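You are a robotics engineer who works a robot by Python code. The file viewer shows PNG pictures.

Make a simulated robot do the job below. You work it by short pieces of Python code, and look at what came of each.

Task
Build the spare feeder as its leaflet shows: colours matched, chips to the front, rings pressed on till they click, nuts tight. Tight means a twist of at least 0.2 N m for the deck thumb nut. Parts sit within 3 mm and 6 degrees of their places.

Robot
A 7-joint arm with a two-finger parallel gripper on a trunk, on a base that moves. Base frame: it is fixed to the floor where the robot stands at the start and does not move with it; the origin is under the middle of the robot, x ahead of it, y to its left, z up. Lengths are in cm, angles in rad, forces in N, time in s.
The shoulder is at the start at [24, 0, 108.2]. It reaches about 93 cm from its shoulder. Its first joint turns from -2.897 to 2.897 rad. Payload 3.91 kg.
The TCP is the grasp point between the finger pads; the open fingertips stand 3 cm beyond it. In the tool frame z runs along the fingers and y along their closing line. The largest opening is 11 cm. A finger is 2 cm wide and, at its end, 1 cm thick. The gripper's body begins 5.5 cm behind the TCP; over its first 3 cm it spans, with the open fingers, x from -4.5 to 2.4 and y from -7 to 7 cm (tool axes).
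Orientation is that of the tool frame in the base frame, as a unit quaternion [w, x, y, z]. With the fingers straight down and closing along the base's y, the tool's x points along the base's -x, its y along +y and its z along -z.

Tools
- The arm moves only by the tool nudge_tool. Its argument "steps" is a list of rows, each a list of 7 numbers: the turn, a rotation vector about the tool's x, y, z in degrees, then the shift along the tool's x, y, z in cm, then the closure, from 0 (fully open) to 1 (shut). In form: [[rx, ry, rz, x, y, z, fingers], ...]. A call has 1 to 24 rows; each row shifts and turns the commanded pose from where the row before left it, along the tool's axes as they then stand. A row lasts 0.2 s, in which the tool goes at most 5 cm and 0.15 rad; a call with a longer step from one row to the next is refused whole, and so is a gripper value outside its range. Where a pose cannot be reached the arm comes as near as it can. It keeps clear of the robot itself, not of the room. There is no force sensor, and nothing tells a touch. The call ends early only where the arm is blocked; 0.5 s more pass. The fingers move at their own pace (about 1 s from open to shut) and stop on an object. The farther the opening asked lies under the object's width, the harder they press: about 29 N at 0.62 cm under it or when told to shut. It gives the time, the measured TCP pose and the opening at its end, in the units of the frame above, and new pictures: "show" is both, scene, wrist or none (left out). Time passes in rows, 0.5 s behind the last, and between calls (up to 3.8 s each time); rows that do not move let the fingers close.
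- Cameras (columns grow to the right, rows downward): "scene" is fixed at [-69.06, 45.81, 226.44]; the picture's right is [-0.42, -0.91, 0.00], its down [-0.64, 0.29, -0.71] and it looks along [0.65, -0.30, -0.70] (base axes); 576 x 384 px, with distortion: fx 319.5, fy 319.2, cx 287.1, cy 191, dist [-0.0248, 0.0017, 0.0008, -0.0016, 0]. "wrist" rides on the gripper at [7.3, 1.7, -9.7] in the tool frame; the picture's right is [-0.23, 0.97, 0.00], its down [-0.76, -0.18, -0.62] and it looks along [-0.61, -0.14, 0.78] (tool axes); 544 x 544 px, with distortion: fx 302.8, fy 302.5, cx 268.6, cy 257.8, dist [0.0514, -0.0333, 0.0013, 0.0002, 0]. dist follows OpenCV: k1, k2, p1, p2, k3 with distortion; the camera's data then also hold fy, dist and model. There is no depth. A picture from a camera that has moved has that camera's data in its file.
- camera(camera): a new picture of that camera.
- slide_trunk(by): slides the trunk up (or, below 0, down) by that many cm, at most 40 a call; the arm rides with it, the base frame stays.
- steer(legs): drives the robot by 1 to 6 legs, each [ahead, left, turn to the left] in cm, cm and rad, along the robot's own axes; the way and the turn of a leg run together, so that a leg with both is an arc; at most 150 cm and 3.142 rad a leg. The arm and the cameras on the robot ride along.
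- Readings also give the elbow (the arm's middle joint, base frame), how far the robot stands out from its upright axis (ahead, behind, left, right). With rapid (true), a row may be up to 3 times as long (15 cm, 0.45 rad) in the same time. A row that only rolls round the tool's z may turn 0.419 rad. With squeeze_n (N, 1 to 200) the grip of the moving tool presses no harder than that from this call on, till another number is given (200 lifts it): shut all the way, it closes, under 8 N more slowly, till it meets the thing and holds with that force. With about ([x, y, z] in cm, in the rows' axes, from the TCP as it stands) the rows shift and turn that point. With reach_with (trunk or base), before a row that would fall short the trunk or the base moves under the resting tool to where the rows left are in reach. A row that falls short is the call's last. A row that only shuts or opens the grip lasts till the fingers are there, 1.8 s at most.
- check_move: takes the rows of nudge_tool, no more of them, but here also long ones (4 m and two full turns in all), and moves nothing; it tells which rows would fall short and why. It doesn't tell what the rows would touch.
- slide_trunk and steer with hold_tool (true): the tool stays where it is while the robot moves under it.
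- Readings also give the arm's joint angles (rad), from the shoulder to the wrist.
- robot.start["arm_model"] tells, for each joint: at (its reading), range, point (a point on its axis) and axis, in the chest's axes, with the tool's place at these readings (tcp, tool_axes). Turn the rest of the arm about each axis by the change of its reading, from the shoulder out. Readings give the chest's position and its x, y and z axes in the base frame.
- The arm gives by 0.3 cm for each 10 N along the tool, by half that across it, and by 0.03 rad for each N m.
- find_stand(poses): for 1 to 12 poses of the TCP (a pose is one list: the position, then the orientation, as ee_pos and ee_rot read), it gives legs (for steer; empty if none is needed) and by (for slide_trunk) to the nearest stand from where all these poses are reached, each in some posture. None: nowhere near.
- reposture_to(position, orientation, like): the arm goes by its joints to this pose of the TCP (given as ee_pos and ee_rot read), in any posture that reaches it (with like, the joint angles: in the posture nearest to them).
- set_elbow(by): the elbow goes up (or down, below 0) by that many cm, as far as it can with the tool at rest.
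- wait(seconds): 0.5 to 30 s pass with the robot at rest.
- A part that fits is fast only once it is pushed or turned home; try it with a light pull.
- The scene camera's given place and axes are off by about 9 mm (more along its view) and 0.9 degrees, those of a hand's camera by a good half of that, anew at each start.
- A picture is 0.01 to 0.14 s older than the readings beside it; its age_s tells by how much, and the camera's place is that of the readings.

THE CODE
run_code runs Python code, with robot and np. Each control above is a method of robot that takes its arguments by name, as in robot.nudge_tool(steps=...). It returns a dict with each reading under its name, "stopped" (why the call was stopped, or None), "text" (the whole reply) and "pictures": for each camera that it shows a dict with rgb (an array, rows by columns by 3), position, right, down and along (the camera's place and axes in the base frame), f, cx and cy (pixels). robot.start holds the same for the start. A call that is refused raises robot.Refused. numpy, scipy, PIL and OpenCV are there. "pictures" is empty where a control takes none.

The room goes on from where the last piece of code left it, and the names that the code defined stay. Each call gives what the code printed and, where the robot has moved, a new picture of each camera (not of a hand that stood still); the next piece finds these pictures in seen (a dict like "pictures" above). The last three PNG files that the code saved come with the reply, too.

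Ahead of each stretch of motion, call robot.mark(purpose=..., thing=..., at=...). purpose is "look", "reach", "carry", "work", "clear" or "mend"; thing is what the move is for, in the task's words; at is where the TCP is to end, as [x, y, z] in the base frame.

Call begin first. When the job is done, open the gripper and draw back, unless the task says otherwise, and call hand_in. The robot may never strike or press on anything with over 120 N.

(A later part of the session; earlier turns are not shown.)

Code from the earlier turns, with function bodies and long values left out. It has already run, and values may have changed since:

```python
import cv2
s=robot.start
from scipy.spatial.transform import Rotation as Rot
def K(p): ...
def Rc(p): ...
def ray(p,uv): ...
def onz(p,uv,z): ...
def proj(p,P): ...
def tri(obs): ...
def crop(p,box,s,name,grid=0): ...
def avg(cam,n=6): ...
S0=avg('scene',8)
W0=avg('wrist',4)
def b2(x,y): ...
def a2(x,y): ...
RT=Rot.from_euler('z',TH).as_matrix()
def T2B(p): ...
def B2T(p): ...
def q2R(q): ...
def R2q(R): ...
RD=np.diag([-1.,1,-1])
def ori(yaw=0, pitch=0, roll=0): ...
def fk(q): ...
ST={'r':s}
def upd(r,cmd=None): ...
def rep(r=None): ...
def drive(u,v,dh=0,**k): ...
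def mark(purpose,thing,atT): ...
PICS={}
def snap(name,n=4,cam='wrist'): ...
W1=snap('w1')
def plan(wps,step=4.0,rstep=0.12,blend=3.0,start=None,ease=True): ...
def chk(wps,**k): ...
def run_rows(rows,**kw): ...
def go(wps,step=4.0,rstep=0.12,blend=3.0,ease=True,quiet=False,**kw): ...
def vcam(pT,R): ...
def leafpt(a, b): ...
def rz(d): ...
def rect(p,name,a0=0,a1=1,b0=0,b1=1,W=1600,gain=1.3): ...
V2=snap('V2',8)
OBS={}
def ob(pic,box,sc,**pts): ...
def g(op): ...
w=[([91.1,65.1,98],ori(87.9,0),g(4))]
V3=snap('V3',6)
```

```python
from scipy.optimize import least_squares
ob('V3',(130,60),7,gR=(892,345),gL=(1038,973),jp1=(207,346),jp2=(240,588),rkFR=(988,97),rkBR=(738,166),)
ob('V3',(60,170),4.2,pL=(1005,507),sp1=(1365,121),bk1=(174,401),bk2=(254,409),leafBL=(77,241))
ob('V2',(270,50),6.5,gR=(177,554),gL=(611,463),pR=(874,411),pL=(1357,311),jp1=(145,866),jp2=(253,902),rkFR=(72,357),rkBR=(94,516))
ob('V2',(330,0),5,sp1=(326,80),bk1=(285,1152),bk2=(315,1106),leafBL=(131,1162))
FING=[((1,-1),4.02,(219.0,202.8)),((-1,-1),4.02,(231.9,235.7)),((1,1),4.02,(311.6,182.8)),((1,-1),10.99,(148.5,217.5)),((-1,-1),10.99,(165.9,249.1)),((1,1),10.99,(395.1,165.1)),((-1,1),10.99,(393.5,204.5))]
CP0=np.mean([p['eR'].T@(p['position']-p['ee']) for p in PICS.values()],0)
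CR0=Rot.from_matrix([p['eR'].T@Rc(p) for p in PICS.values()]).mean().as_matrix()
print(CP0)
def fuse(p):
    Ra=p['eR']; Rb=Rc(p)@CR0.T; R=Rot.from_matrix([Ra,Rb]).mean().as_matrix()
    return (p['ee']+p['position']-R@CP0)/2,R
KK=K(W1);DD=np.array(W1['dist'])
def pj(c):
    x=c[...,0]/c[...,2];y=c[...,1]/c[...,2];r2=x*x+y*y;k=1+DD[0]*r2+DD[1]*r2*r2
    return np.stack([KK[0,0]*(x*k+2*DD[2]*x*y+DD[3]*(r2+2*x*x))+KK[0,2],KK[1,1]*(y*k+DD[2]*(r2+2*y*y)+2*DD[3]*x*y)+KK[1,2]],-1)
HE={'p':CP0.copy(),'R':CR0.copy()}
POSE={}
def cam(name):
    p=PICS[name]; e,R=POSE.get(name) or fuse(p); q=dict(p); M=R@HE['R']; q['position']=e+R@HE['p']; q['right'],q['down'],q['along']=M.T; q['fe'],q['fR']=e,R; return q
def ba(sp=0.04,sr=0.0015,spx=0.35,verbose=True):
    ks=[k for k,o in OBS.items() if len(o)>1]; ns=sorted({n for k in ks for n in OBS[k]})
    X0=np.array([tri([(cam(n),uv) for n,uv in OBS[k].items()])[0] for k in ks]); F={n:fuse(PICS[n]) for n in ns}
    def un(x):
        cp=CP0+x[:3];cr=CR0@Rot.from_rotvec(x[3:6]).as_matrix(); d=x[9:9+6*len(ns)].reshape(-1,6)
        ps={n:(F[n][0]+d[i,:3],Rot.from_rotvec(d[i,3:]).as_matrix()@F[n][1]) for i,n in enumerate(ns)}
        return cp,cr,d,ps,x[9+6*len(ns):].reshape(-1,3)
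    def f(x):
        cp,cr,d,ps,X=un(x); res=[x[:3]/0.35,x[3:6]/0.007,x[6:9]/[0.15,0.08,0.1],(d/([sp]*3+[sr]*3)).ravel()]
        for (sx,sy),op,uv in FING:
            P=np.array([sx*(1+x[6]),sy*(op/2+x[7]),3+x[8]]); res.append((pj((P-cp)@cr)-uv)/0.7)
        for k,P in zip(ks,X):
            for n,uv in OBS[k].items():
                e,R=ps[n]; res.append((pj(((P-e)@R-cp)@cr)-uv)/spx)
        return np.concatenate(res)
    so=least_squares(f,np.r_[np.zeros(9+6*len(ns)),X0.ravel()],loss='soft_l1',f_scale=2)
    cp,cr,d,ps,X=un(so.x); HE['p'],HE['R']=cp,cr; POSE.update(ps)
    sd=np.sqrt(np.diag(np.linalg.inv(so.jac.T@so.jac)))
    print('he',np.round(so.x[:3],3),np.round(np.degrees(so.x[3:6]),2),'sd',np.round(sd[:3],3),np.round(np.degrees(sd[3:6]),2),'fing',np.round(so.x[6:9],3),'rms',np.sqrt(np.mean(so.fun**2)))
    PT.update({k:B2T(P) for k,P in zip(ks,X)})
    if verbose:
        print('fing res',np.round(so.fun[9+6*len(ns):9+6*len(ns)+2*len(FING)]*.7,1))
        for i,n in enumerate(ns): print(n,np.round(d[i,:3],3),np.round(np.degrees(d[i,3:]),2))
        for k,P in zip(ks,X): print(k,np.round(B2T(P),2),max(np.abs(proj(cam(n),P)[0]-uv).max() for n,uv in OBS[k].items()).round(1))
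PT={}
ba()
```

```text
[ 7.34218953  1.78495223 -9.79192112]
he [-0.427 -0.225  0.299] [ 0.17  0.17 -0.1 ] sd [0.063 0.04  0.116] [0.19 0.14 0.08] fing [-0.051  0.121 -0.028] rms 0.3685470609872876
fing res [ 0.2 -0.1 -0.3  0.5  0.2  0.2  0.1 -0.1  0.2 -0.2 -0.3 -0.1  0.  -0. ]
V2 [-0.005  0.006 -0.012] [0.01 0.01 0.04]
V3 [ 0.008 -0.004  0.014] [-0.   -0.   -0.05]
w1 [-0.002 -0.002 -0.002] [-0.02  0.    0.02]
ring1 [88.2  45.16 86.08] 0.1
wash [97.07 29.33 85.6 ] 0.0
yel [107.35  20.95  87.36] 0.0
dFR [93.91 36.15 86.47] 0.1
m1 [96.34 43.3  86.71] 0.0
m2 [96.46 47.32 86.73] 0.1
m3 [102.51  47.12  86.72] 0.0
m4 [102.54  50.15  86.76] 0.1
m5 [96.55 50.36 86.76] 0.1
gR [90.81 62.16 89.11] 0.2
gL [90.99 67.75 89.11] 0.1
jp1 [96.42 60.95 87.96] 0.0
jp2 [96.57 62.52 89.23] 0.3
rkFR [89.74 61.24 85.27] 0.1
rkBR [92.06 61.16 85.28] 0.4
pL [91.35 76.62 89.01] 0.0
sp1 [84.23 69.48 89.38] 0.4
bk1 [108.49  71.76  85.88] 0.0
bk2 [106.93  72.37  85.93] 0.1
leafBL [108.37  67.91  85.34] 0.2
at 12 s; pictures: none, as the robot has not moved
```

```python
def px(box,sc,x,y): return (box[0]+x/sc-.5,box[1]+y/sc-.5)
def onplane(c,uv,p0T,nT):
    d=ray(c,uv);o=c['position'];n=T2B(nT); return B2T(o+d*((T2B(p0T)-o)@n)/(d@n))
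c2,c3=cam('V2'),cam('V3')
dv=PT['gL']-PT['gR']; print('yaw',np.degrees(np.arctan2(-dv[0],dv[1])), np.degrees(np.arctan2(-(PT['pL']-PT['gR'])[0],(PT['pL']-PT['gR'])[1])))
n=np.array([dv[1],-dv[0],0])/np.hypot(*dv[:2])
for nm,xy,off in [('c1 topR back',(207,510),-.12),('c1 topL back',(299,493),-.12),('c2 topR back',(465,455),-.12),('c2 topL',(557,438),-.12),('c1 botR',(200,457),-.3),('c2botR',(443,405),-.3),('slot meet R',(160,452),-.12),('slot meet L',(568,367),-.12)]:
    print(nm,np.round(onplane(c2,px((270,50),6.5,*xy),PT['gR']+n*off,n),2))
print(B2T(tri([(c2,px((270,50),6.5,126,440)),(c3,px((130,60),7,932,226))])[0]))
for xy in [(876,348),(909,342),(855,276),(908,265),(822,255),(932,226)]: print([np.round(B2T(onz(c3,px((130,60),7,*xy),z)),2) for z in (89.1,86.3)])
```

```text
yaw -1.9085788540971427 -2.1419549852062523
c1 topR back [90.7  62.67 88.4 ]
c1 topL back [90.74 63.88 88.45]
c2 topR back [90.82 66.05 88.37]
c2 topL [90.85 67.21 88.42]
c1 botR [90.52 62.71 87.32]
c2botR [90.63 65.96 87.31]
slot meet R [90.69 62.21 86.6 ]
slot meet L [90.87 67.74 86.64]
[90.40172456 61.81711529 86.65232162]
[array([90.93, 62.15, 89.1 ]), array([91.19, 62.72, 86.3 ])]
[array([90.67, 62.18, 89.1 ]), array([90.89, 62.75, 86.3 ])]
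[array([90.95, 61.62, 89.1 ]), array([91.21, 62.12, 86.3 ])]
[array([90.53, 61.66, 89.1 ]), array([90.73, 62.15, 86.3 ])]
[array([91.15, 61.42, 89.1 ]), array([91.44, 61.88, 86.3 ])]
[array([90.28, 61.45, 89.1 ]), array([90.44, 61.92, 86.3 ])]
at 12 s; pictures: none, as the robot has not moved
```

```python
def meas():
    r=ST['r']; e=np.array(r['ee_pos'],float);R=q2R(r['ee_rot'])
    p=r['pictures'].get('wrist') if r.get('pictures') else None
    if p is None: p=robot.camera(camera='wrist')['pictures']['wrist']
    return fuse(dict(p,ee=e,eR=R))
def off():
    e,R=meas(); return RT.T@(ST['p']-e), ST['R']@R.T
def comp(wps,o=None):
    dp,dR=o or off()
    return [(np.array(w[0],float)+dp,dR@w[1])+tuple(w[2:]) for w in wps]
def where():
    e,R=meas(); a=Rot.from_matrix(RT.T@R@RD).as_euler('ZYX',degrees=True)*[1,-1,1]
    print('   fused',np.round(B2T(e),2),np.round(a,2)); return B2T(e),R
def grip(op,n=1,**kw):
    r=run_rows([[0,0,0,0,0,0,g(op)]]*n,**kw); print('   grip',r['opening'],'t',r['clock']); return r
cg=(PT['gR']+PT['gL'])/2
print(cg,off()[0])
mark('reach','green card',[cg[0],cg[1],91.45])
R=ori(87.9)
r=go(comp([([cg[0],cg[1],93.5],R,g(2)),([cg[0],cg[1],91.45],R,g(2),1.2)]),step=2.5)
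where()
V4=snap('V4',3); c=cam('V4')
print(np.round(proj(c,[T2B(PT['gR']),T2B(PT['gL'])]),1))
crop(V4,(170,100,370,330),5,'a.png',10)
```

```text
[90.89958582 64.95576265 89.1100525 ] [ 0.11163719 -0.19484113  0.06918537]
t 13.2 tcpT [91.05 64.88 91.48] ypr [ 8.77e+01 -3.00e-02 -1.60e-01] open 2.04 stop None
   q [-1.555, 1.702, 1.562, 1.906, 1.442, 1.534, 1.264] elbowT [ 55.9  74.1 112.7] baseT [27.9 38.2] -0.003 chest z 108.04
   err T [ 0.04  0.12 -0.04] rot [0.14 0.09 0.01]
   fused [90.97 64.9  91.5 ] [ 8.769e+01 -5.000e-02 -1.000e-01]
[[255.2 159.1]
 [283.6 264.5]]
at 13 s; pictures: scene, wrist, a.png
```

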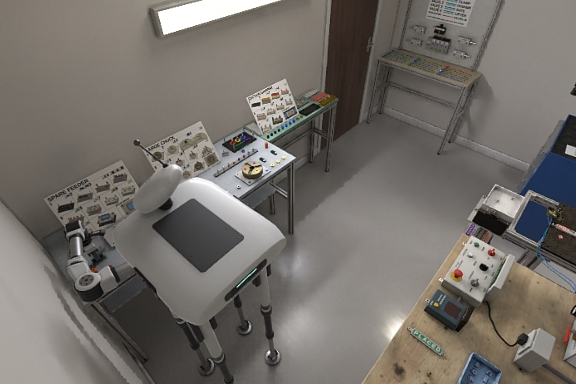

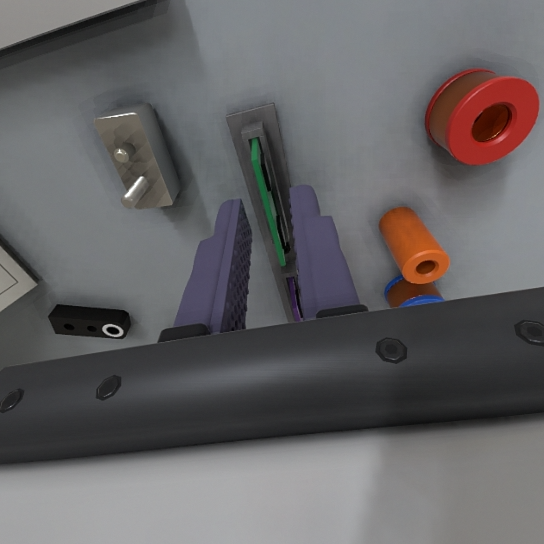

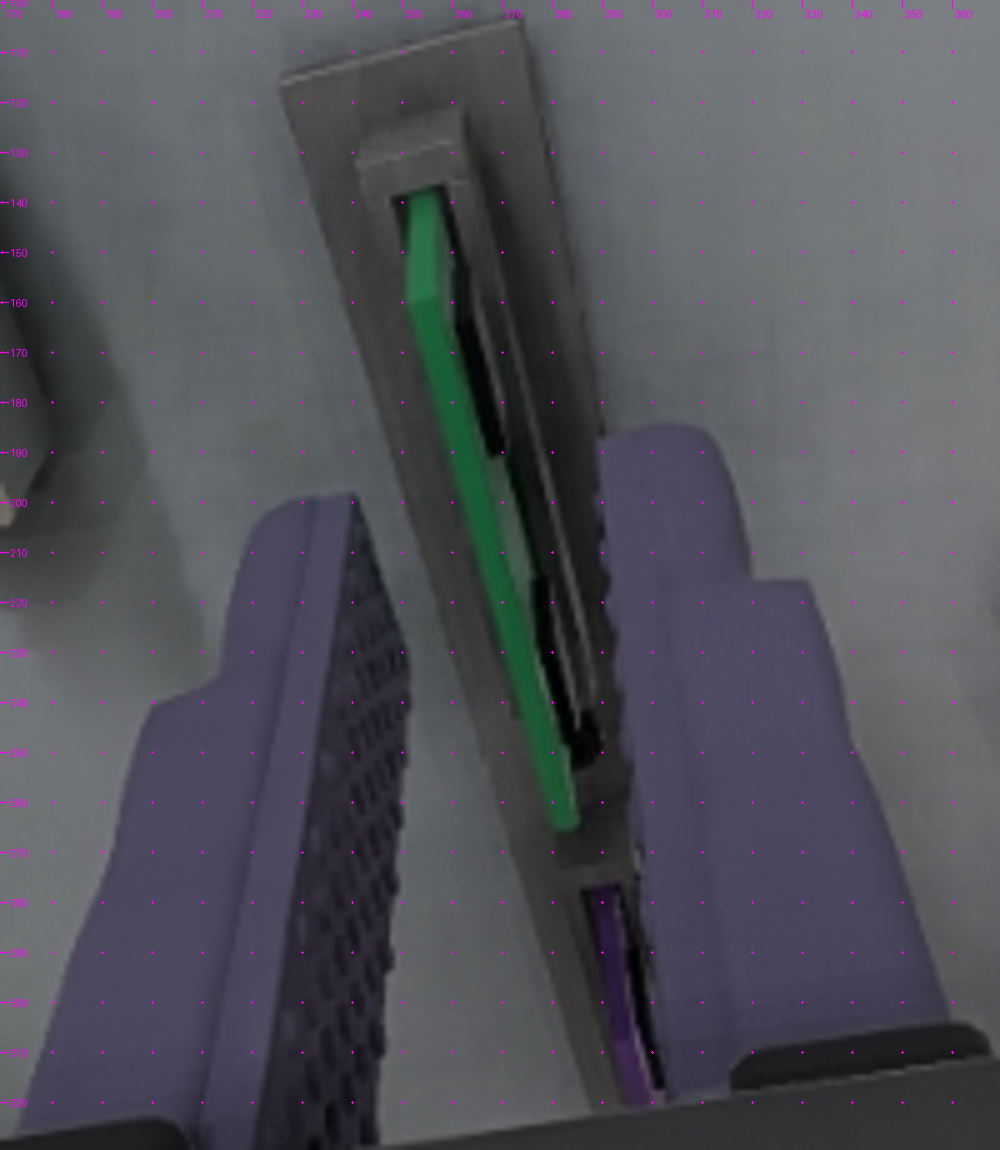

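```python
ob('V4',(170,100),5,gR=(423,298),gL=(566,828),rkFR=(520,28),rkBR=(281,84))
ob('V4',(0,0),1,)
grip(0)
V5=snap('V5',3)
mark('carry','green card',[112,-47,100])
p=B2T(ST['p']); R=ST['R']
r=go([(p+[0,0,3],R,1,1.5),(p+[0,0,7],R,1),(p+[3,-9,12],R,1)])
V6=snap('V6',3)
crop(V5,(200,100,340,330),4,'a.png',10);crop(V6,(200,100,340,330),4,'b.png',10)
```

```text
grip 0.14 t 14.0
t 15.9 tcpT [ 94.01  55.74 103.48] ypr [ 8.77e+01 -3.00e-02 -1.60e-01] open 0.14 stop None
   q [-1.384, 1.878, 1.372, 1.873, 1.216, 1.66, 1.077] elbowT [ 61.7  71.1 119.6] baseT [27.9 38.2] -0.003 chest z 108.03
   err T [-0.   -0.02 -0.04] rot [0.14 0.09 0.01]
at 16 s; pictures: scene, wrist, a.png, b.png
```

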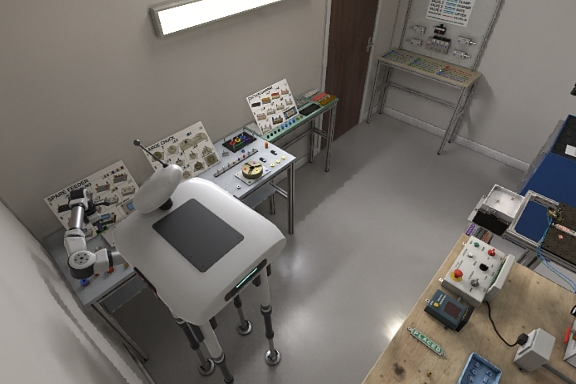

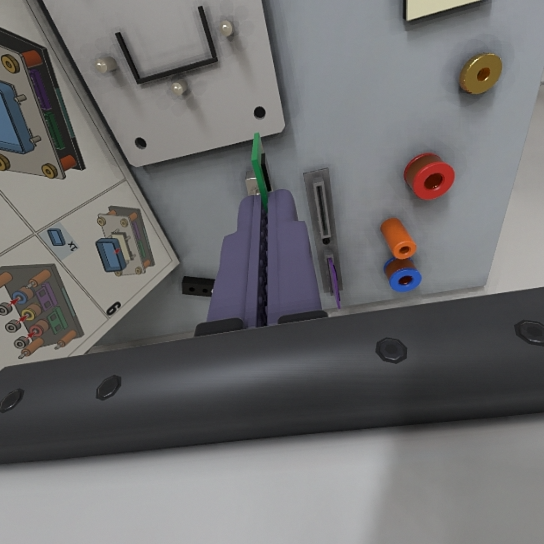

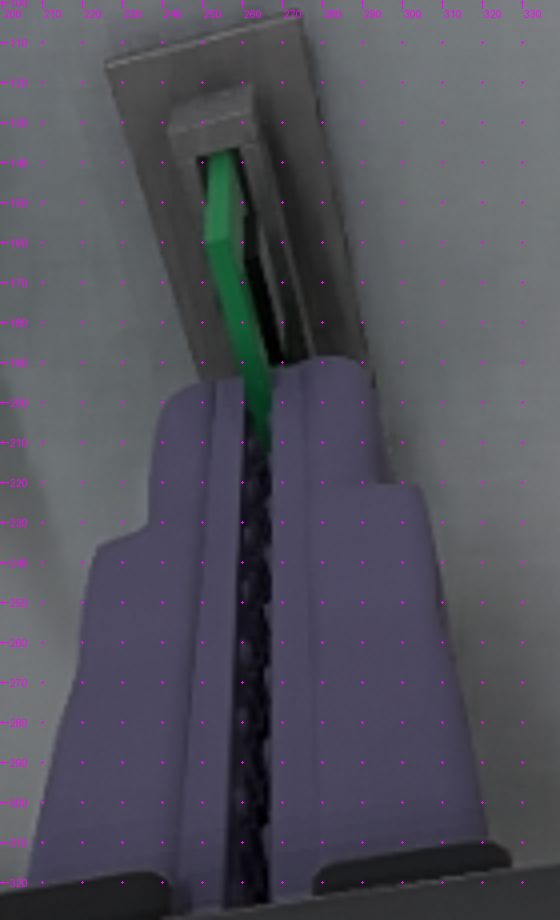

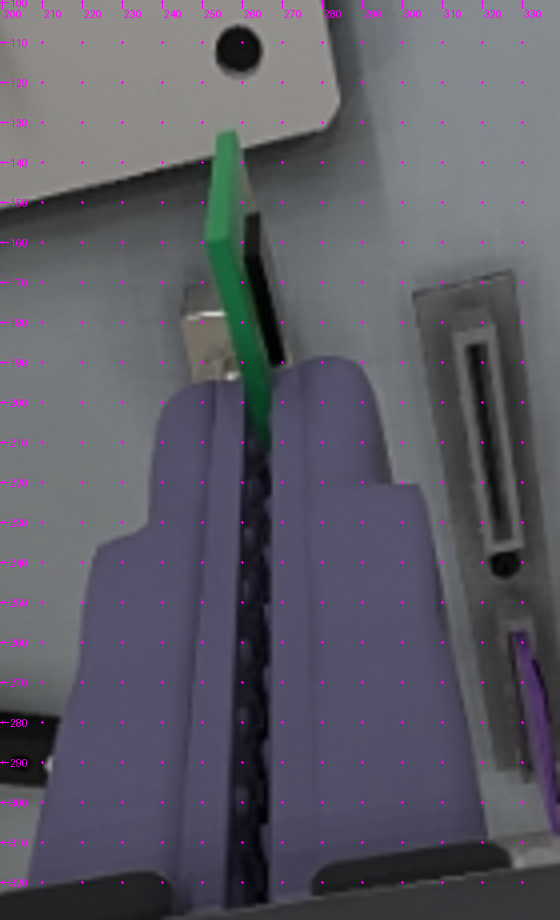

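```python
def tray(uv):
    n=cv2.undistortPointsIter(np.array([[uv]],float),KK,DD,None,None,(3,50,1e-9))[0,0]; d=HE['R']@np.array([n[0],n[1],1]); return d/np.linalg.norm(d)
def tool_on(uv,ax,val):
    d=tray(uv); return HE['p']+d*(val-HE['p'][ax])/d[ax]
print('card top',tool_on((254,159.5),2,2.39),tool_on((254,159.5),0,2.75),'bottom',tool_on((256.5,132.5),0,2.75))
ob('V6',(200,100),4,dFL=(239,49),rkFR=(514,273),rkBR=(414,294))
ob('V6',(0,0),1,)
c6=cam('V6');
crop(V6,(380,30,520,310),4,'a.png',10); crop(V6,(90,0,290,180),6,'b.png',10)
ba(verbose=False)
sc={'ring1':a2(742,693),'wash':a2(860,525),'yel':a2(873,400),'dFR':a2(802,585),'dFL':a2(587,722),'sp1':a2(450,908),'leafBL':a2(343,742)}
extra=[(b2(822,662),(344,245),85.8),(b2(852,629),(312,268),86.0),(b2(651,761),(521,169),86.08),(b2(888,610),(283,283),86.0)]
cw=cam('w0')
def sres(x):
    q=dict(S0); q['position']=S0['position']+x[:3]; q['right'],q['down'],q['along']=(Rc(S0)@Rot.from_rotvec(x[3:]).as_matrix()).T
    res=[x[:3]/0.9,x[3:]/0.012]+[(proj(q,T2B(PT[k]))[0]-uv)/.3 for k,uv in sc.items()]+[(proj(q,onz(cw,b,z))[0]-a)/.5 for a,b,z in extra]
    sres.q=q; return np.concatenate(res)
so=least_squares(sres,np.zeros(6)); print(np.round(so.x,3),np.round(so.fun[6:],1)); sres(so.x); SC=sres.q
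def a3(x,y): return (200+x/12-.5,115+y/12-.5)
for n,uv,z in [('baseBL',a3(262,355),85.8),('baseFL',a3(412,447),85.8),('baseFR',a3(682,287),85.8),('baseBR',a3(528,198),85.8),('gslot',a3(470,353),86.6),('pslot',a3(563,298),86.6),('red',a3(388,335),85.8),('yel',a3(452,300),85.8),('blue',a3(512,265),85.8),('postFL',a3(412,425),85.8),('sp4',a3(797,338),89.4),('l3BL',a3(752,240),85),('l3BL',a3(752,240),88),('green corner',a3(835,322),85),('l3TL',b2(697,222),113),('l3TL',b2(697,222),116),('l2BR',a3(247,555),85.3),('tblFR',a3(1152,510),85),('tblBR',a3(520,150),85),('ring3',a3(463,858),86.08),('bluething',a3(515,430),86),('nut3',a2(1155,288),86),('nut4',a2(1285,313),86),('ring2',a2(868,668),86.08),('or2',a2(965,462),89.4),('or3',a2(958,577),89.4)]:
    print(n,np.round(B2T(onz(SC,uv,z)),1))
```

```text
card top [2.73321761 0.00824133 2.39      ] [2.75       0.01446765 2.34231704] bottom [2.75000000e+00 5.76128070e-03 5.89753133e+00]
he [-0.403 -0.222  0.288] [ 0.09  0.18 -0.1 ] sd [0.056 0.034 0.109] [0.17 0.12 0.08] fing [-0.049  0.125 -0.034] rms 0.3969031537481291
[ 0.964 -0.204 -0.476 -0.    -0.001  0.011] [ 0.7  0.5 -0.1  0.  -0.2 -0.7  1.3  0.3  0.3  0.  -1.5 -0.3  0.3  0.
 -0.9  0.5 -0.2  1.   0.6 -0.6 -1.  -0.5]
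baseBL [118.6 -42.   85.8]
baseFL [104.8 -41.8  85.8]
baseFR [104.  -63.7  85.8]
baseBR [118.5 -64.2  85.8]
gslot [108.2 -49.7  86.6]
pslot [107.9 -57.3  86.6]
red [114.3 -48.4  85.8]
yel [113.9 -53.4  85.8]
blue [113.8 -58.4  85.8]
postFL [106.4 -43.2  85.8]
sp4 [ 91.3 -61.   89.4]
l3BL [105.  -70.9  85. ]
l3BL [101.9 -67.9  88. ]
green corner [ 95.  -67.9  85. ]
l3TL [117.7 -69.5 113. ]
l3TL [113.4 -65.8 116. ]
l2BR [105.  -29.1  85.3]
tblFR [ 68.1 -66.4  85. ]
tblBR [123.8 -68.4  85. ]
ring3 [ 76.2 -19.5  86.1]
bluething [101.1 -46.7  86. ]
nut3 [101.4  -4.6  86. ]
nut4 [ 89.6 -10.3  86. ]
ring2 [83.  37.3 86.1]
or2 [92.7 20.7 89.4]
or3 [82.5 28.3 89.4]
at 16 s; pictures: a.png, b.png
```

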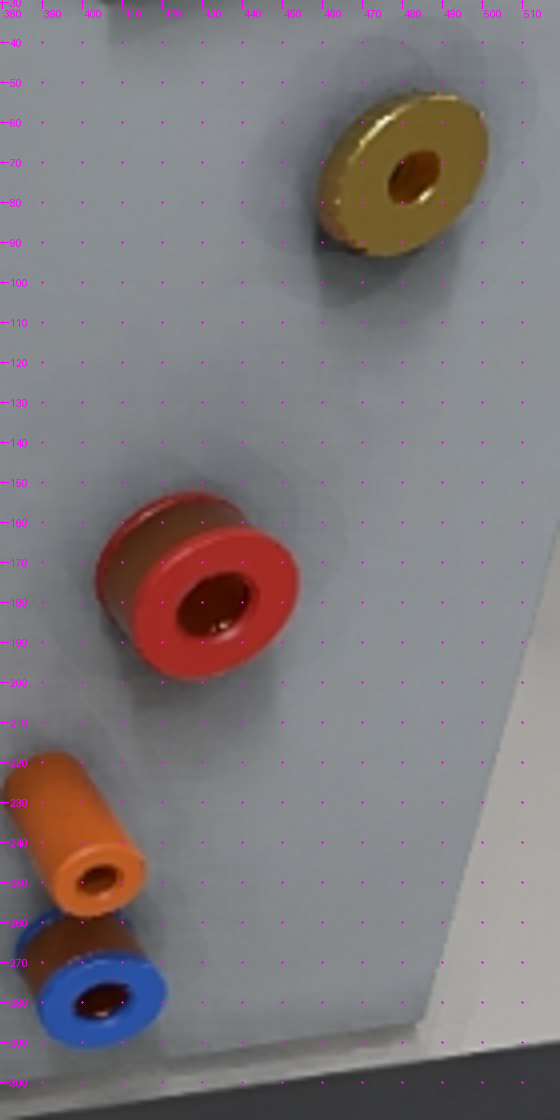

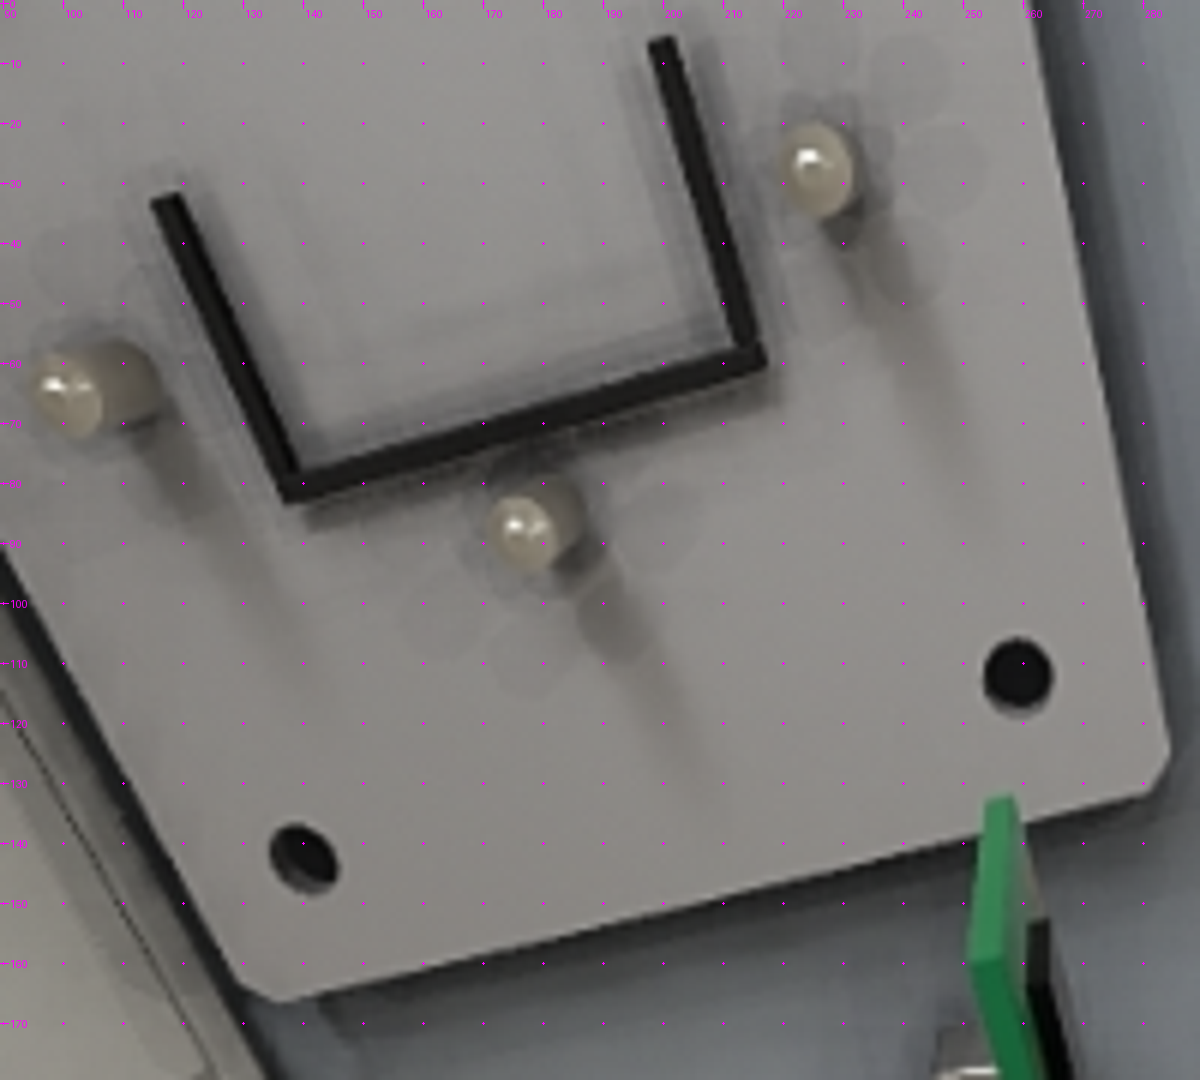

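```python
ob('V6',(380,30),4,nutA=(414,177),red=(214,604),sp1=(98,878),blue=(103,1000))
ob('V6',(90,0),6,dFL=(1018,676),dBL=(304,858))
ob('V3',(0,0),2.7,red=(1153,229)); ob('V3',(60,170),4.2,blue=(1382,339))
mark('carry','green card',[108.2,-49.7,92])
r=drive(32,-32)
V7=snap('V7',3)
print(off()[0])
w=[([101,-55,102],ori(87.9),1)]
chk(w)
```

```text
t 21.6 tcpT [ 98.32 -14.24 103.39] ypr [87.86 -0.19 -0.13] open 0.14 stop None
   q [-1.386, 1.876, 1.372, 1.873, 1.216, 1.658, 1.077] elbowT [ 65.9   1.1 119.3] baseT [ 32.6 -32. ] 0.006 chest z 108.0
[-0.04193125 -0.00251779 -0.07575005]
12 every row is in reach
at 22 s; pictures: scene, wrist
```

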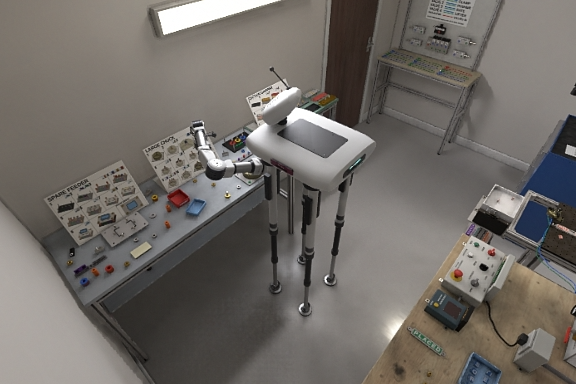

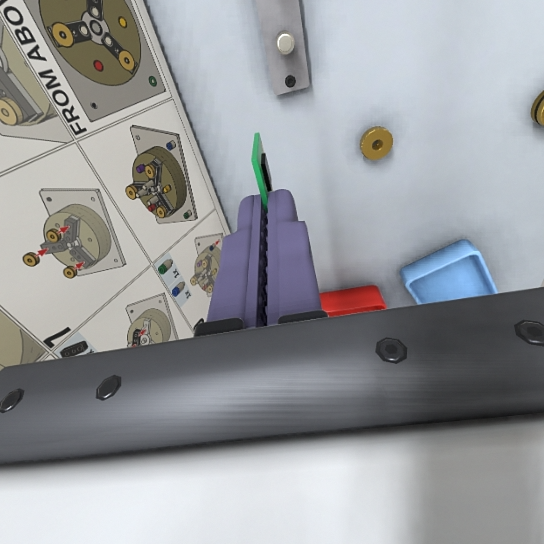

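```python
r=go([([102,-54,101],ori(87.9),1)],step=4.5)
B1=snap('B1',6)
crop(B1,(0,0,330,330),4.2,'a.png',10)
S2=avg('scene',6); crop(S2,(200,60,320,180),10,'b.png',10)
```

```text
t 24.1 tcpT [102.08 -53.82 101.21] ypr [ 8.795e+01 -1.000e-01 -6.000e-02] open 0.14 stop None
   q [-0.442, 1.923, 1.527, 1.709, 1.215, 1.564, 0.337] elbowT [ 88.2 -20.5 120.8] baseT [ 32.6 -32. ] 0.006 chest z 108.15
   err T [0.08 0.18 0.21] rot [-0.1  -0.06  0.05]
at 24 s; pictures: scene, wrist, a.png, b.png
```

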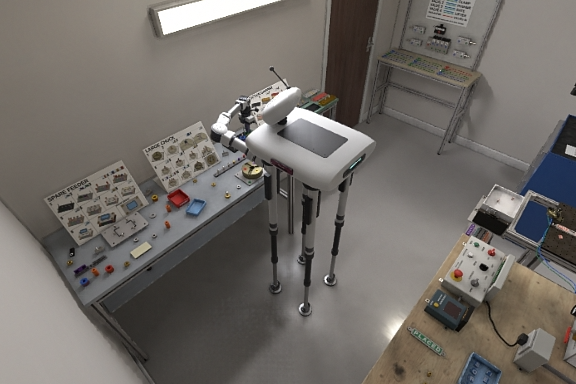

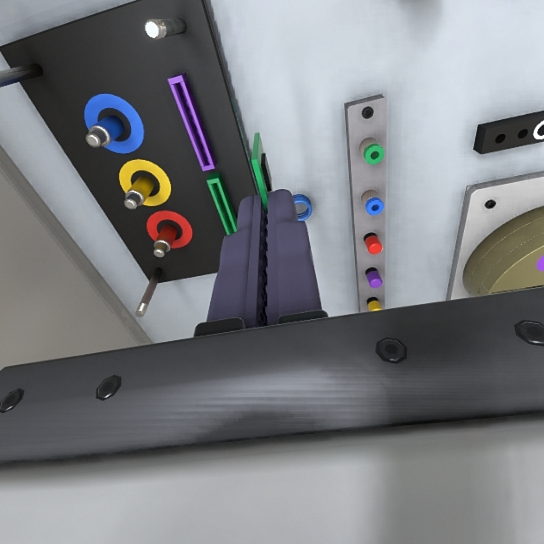

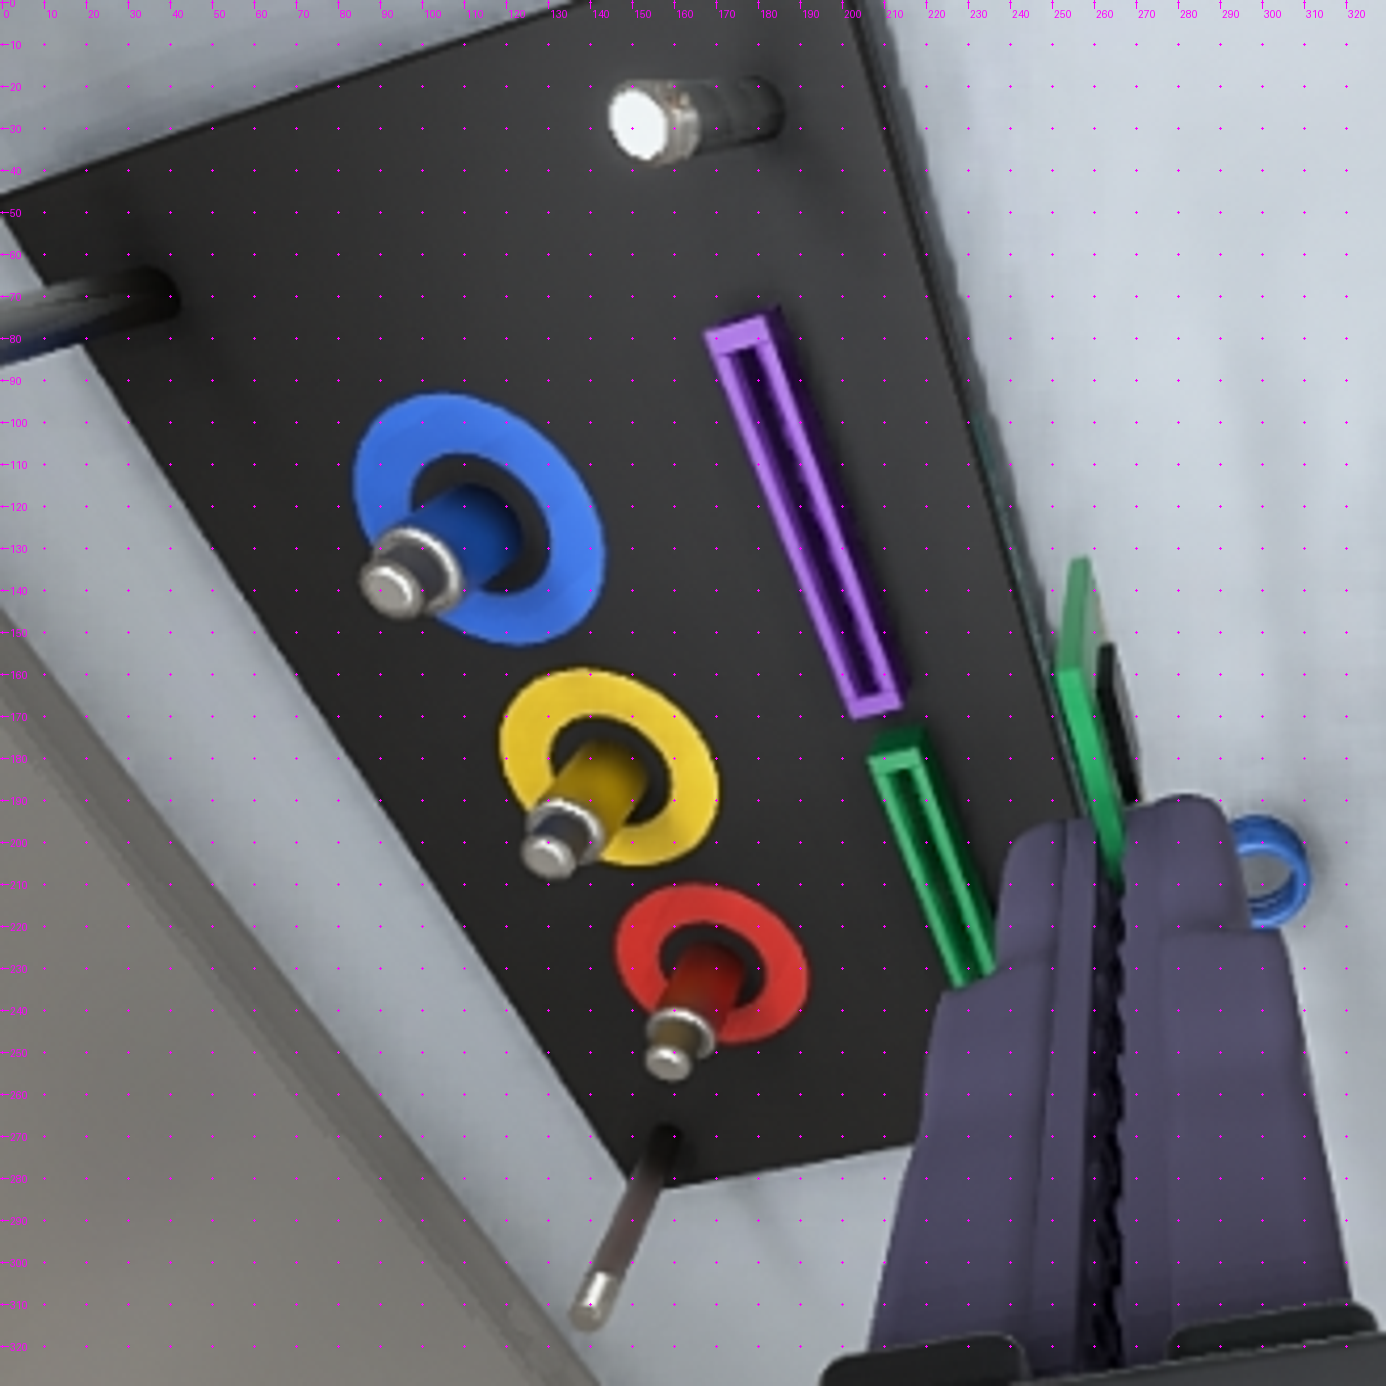

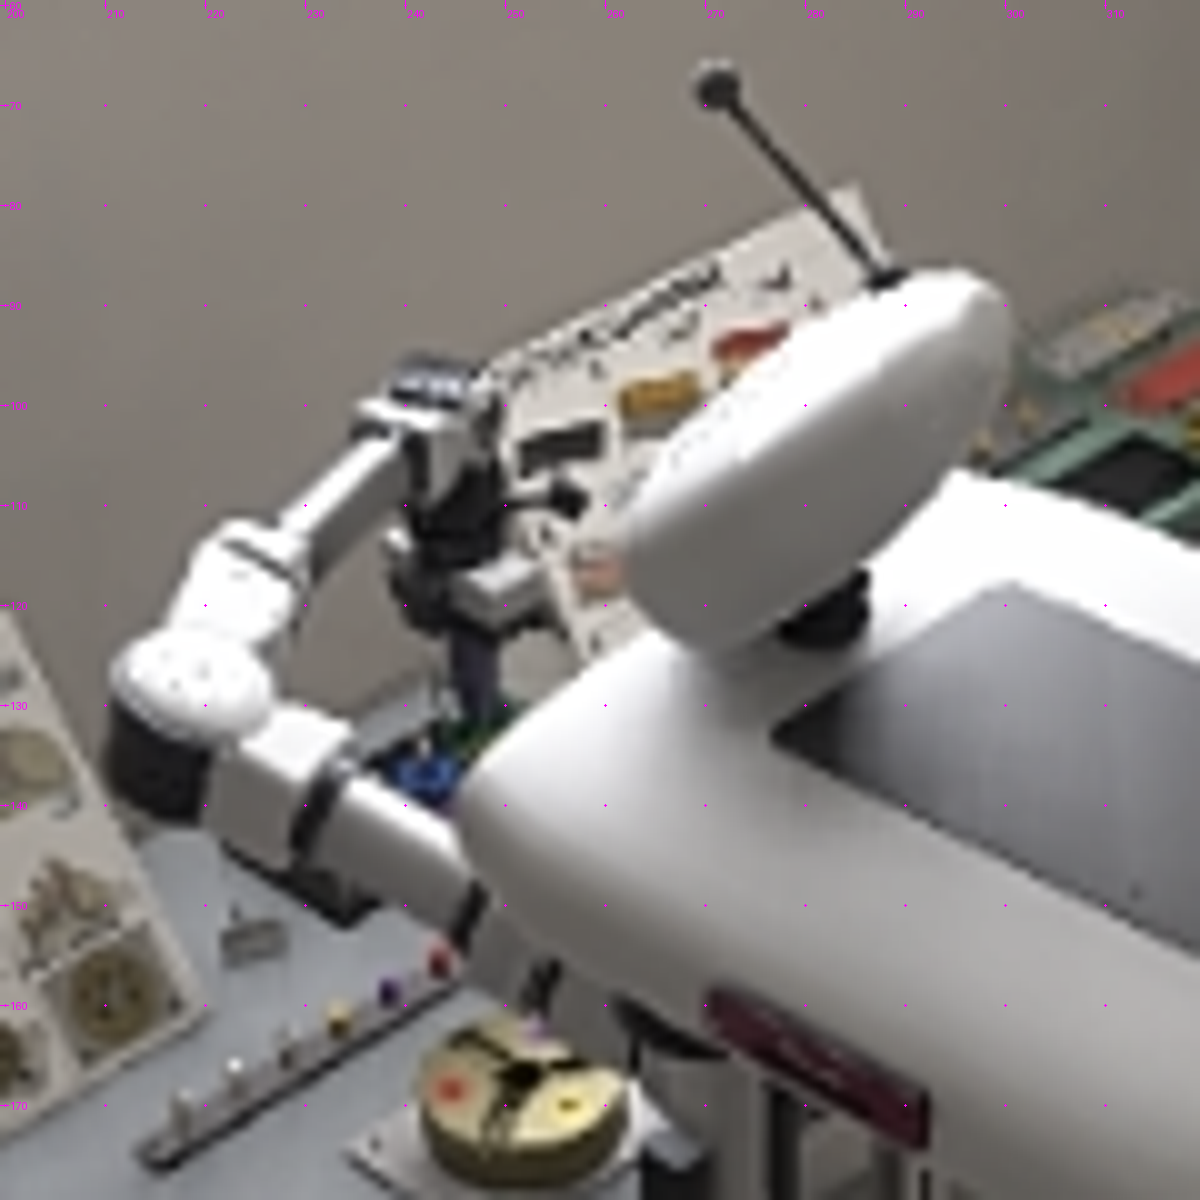

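```python
ob('B1',(0,0),4.2,ps1=(705,332),ps2=(766,315),ps3=(902,706),ps4=(853,718),gs1=(869,758),gs2=(918,747),pinB=(389,588),pinY=(547,855),pinR=(667,1059),poFR=(638,124),poBL=(587,1314),bBL=(648,1192))
c=cam('B1')
for z in (86.5,87,87.5):
    q={k:B2T(onz(c,OBS[k]['B1'],z)) for k in ['ps1','ps2','ps3','ps4','gs1','gs2']}
    print(z,{k:np.round(v[:2],2).tolist() for k,v in q.items()},np.linalg.norm(q['ps1']-q['ps4']))
```

```text
86.5 {'ps1': [107.87, -59.23], 'ps2': [106.81, -59.2], 'ps3': [107.08, -52.53], 'ps4': [108.1, -52.55], 'gs1': [108.12, -51.69], 'gs2': [107.09, -51.66]} 6.684855778607174
87 {'ps1': [107.71, -59.26], 'ps2': [106.67, -59.23], 'ps3': [106.94, -52.7], 'ps4': [107.94, -52.72], 'gs1': [107.96, -51.88], 'gs2': [106.95, -51.85]} 6.546749770412201
87.5 {'ps1': [107.56, -59.29], 'ps2': [106.54, -59.26], 'ps3': [106.8, -52.87], 'ps4': [107.78, -52.89], 'gs1': [107.8, -52.07], 'gs2': [106.81, -52.04]} 6.40864376221725
at 24 s; pictures: none, as the robot has not moved
```

```python
r=go(comp([([107.5,-48.7,96.0],ori(87.8),1)]),step=3)
where()
B2=snap('B2',6)
crop(B2,(0,0,330,330),4.2,'a.png',10)
crop(B2,(220,50,300,210),8,'b.png',10)
```

```text
t 25.5 tcpT [107.43 -48.82  95.92] ypr [87.95 -0.    0.  ] open 0.14 stop None
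   q [-0.503, 1.836, 1.611, 1.63, 1.307, 1.518, 0.497] elbowT [ 88.5 -18.1 117.3] baseT [ 32.6 -32. ] 0.006 chest z 108.15
   err T [0.01 0.01 0.11] rot [-0.07  0.01  0.27]
   fused [107.43 -48.85  95.88] [8.796e+01 0.000e+00 3.000e-02]
at 26 s; pictures: scene, wrist, a.png, b.png
```

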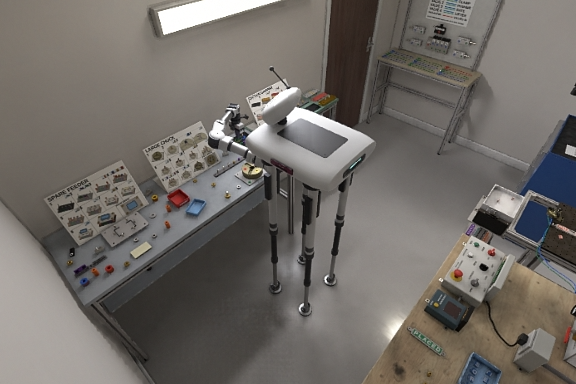

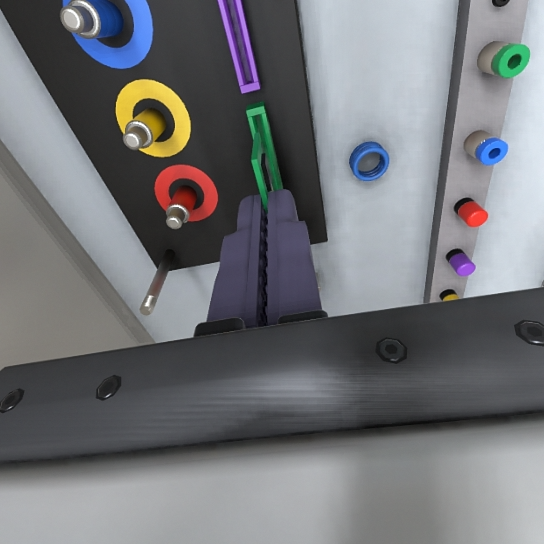

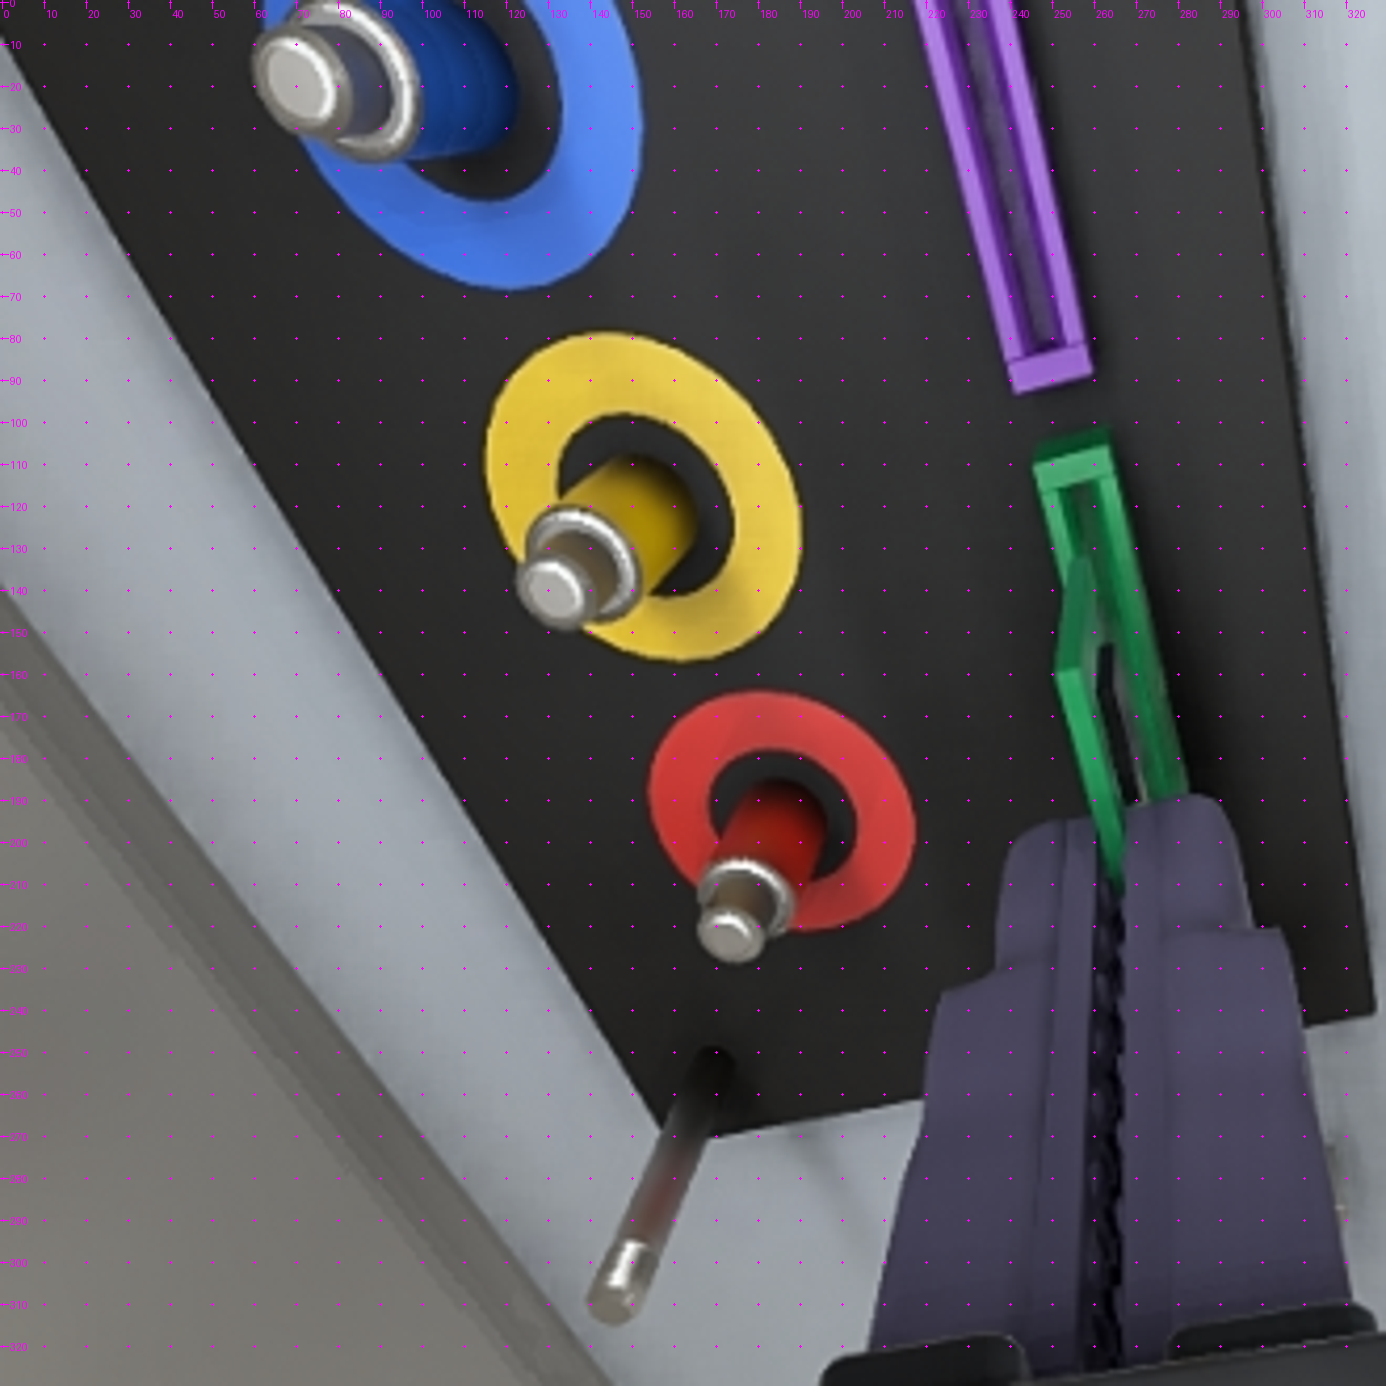

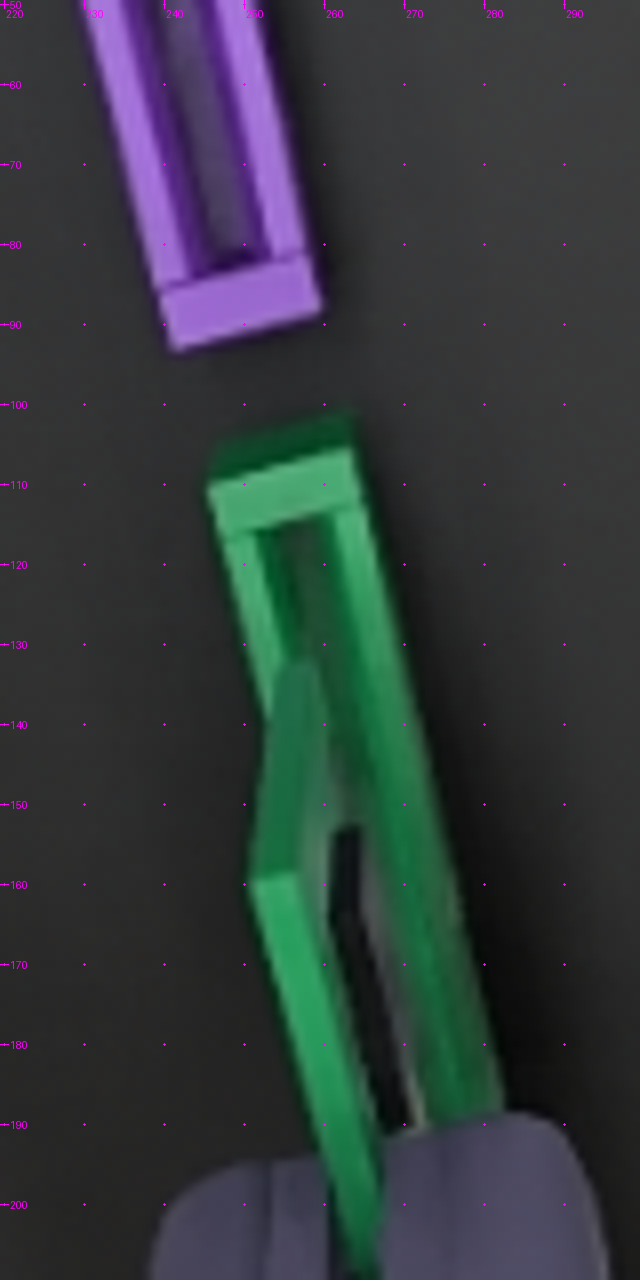

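```python
ob('B2',(220,50),8,ps3=(325,309),ps4=(172,353),gs1=(206,484),gs2=(352,448))
ob('B2',(0,0),4.2,pinB=(300,82),pinY=(552,594),pinR=(730,937),poBL=(613,1303),bBL=(673,1143))
crop(B1,(160,65,230,190),10,'a.png',10)
ba()
c=cam('B2')
z=np.mean([PT[k][2] for k in ['ps3','ps4','gs1','gs2']])
for xy in [(252,531),(330,513),(193,279),(273,260)]: print(np.round(B2T(onz(c,px((220,50),8,*xy),z)),2))
c=cam('B1')
for k in ['ps1','ps2','ps3','ps4']: print(np.round(B2T(onz(c,OBS[k]['B1'],z)),2))
```

```text
he [-0.4   -0.215  0.288] [ 0.09  0.15 -0.08] sd [0.053 0.033 0.108] [0.14 0.11 0.08] fing [-0.048  0.127 -0.032] rms 0.49059549400051566
fing res [ 0.1 -0.  -0.3  0.5  0.2  0.2  0.2 -0.   0.3 -0.2 -0.3 -0.1  0.  -0. ]
B1 [ 0.029 -0.012 -0.001] [-0.03 -0.07 -0.07]
B2 [-0.029  0.012  0.001] [0.02 0.06 0.05]
V2 [-0.008  0.004 -0.012] [0.02 0.01 0.08]
V3 [ 0.036 -0.007  0.019] [-0.02 -0.03 -0.04]
V4 [-0.009 -0.018 -0.013] [-0.02 -0.    0.02]
V6 [-0.009  0.027  0.009] [ 0.05  0.03 -0.06]
w1 [-0.007 -0.005 -0.002] [-0.02  0.01  0.04]
ring1 [88.22 45.15 86.09] 0.2
wash [97.08 29.32 85.63] 0.0
yel [107.36  20.94  87.4 ] 0.0
dFR [93.92 36.14 86.49] 0.1
dFL [94.51 54.6  86.58] 0.1
dBL [104.94  54.24  86.54] 0.2
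m1 [96.35 43.29 86.73] 0.0
m2 [96.48 47.31 86.75] 0.1
m3 [102.53  47.11  86.74] 0.0
m4 [102.56  50.14  86.78] 0.1
m5 [96.57 50.35 86.78] 0.1
gR [90.84 62.16 89.05] 0.3
gL [91.03 67.76 89.09] 0.2
jp1 [96.48 60.94 87.92] 0.1
jp2 [96.63 62.51 89.18] 0.2
rkFR [89.76 61.24 85.25] 0.3
rkBR [92.12 61.15 85.17] 0.4
pL [91.38 76.66 88.99] 0.1
sp1 [84.25 69.49 89.34] 0.4
bk1 [108.6   71.79  85.84] 0.0
bk2 [107.03  72.4   85.89] 0.1
leafBL [108.49  67.93  85.29] 0.2
red [81.35 63.74 87.77] 0.1
blue [83.59 75.38 87.69] 0.1
ps3 [106.75 -53.    87.77] 0.2
ps4 [107.78 -52.98  87.63] 0.1
gs1 [107.8  -52.19  87.66] 0.3
gs2 [106.8  -52.16  87.68] 0.1
pinB [113.14 -57.58  90.04] 0.3
pinY [113.46 -52.72  89.8 ] 0.3
pinR [113.79 -47.67  89.44] 0.5
poBL [116.71 -43.84  92.48] 0.3
bBL [120.33 -40.09  83.71] 0.9
[107.59 -51.85  87.69]
[107.05 -51.82  87.69]
[107.52 -53.36  87.69]
[107.   -53.32  87.69]
[107.53 -59.35  87.69]
[106.51 -59.32  87.69]
[106.79 -52.98  87.69]
[107.76 -53.    87.69]
at 26 s; pictures: a.png
```

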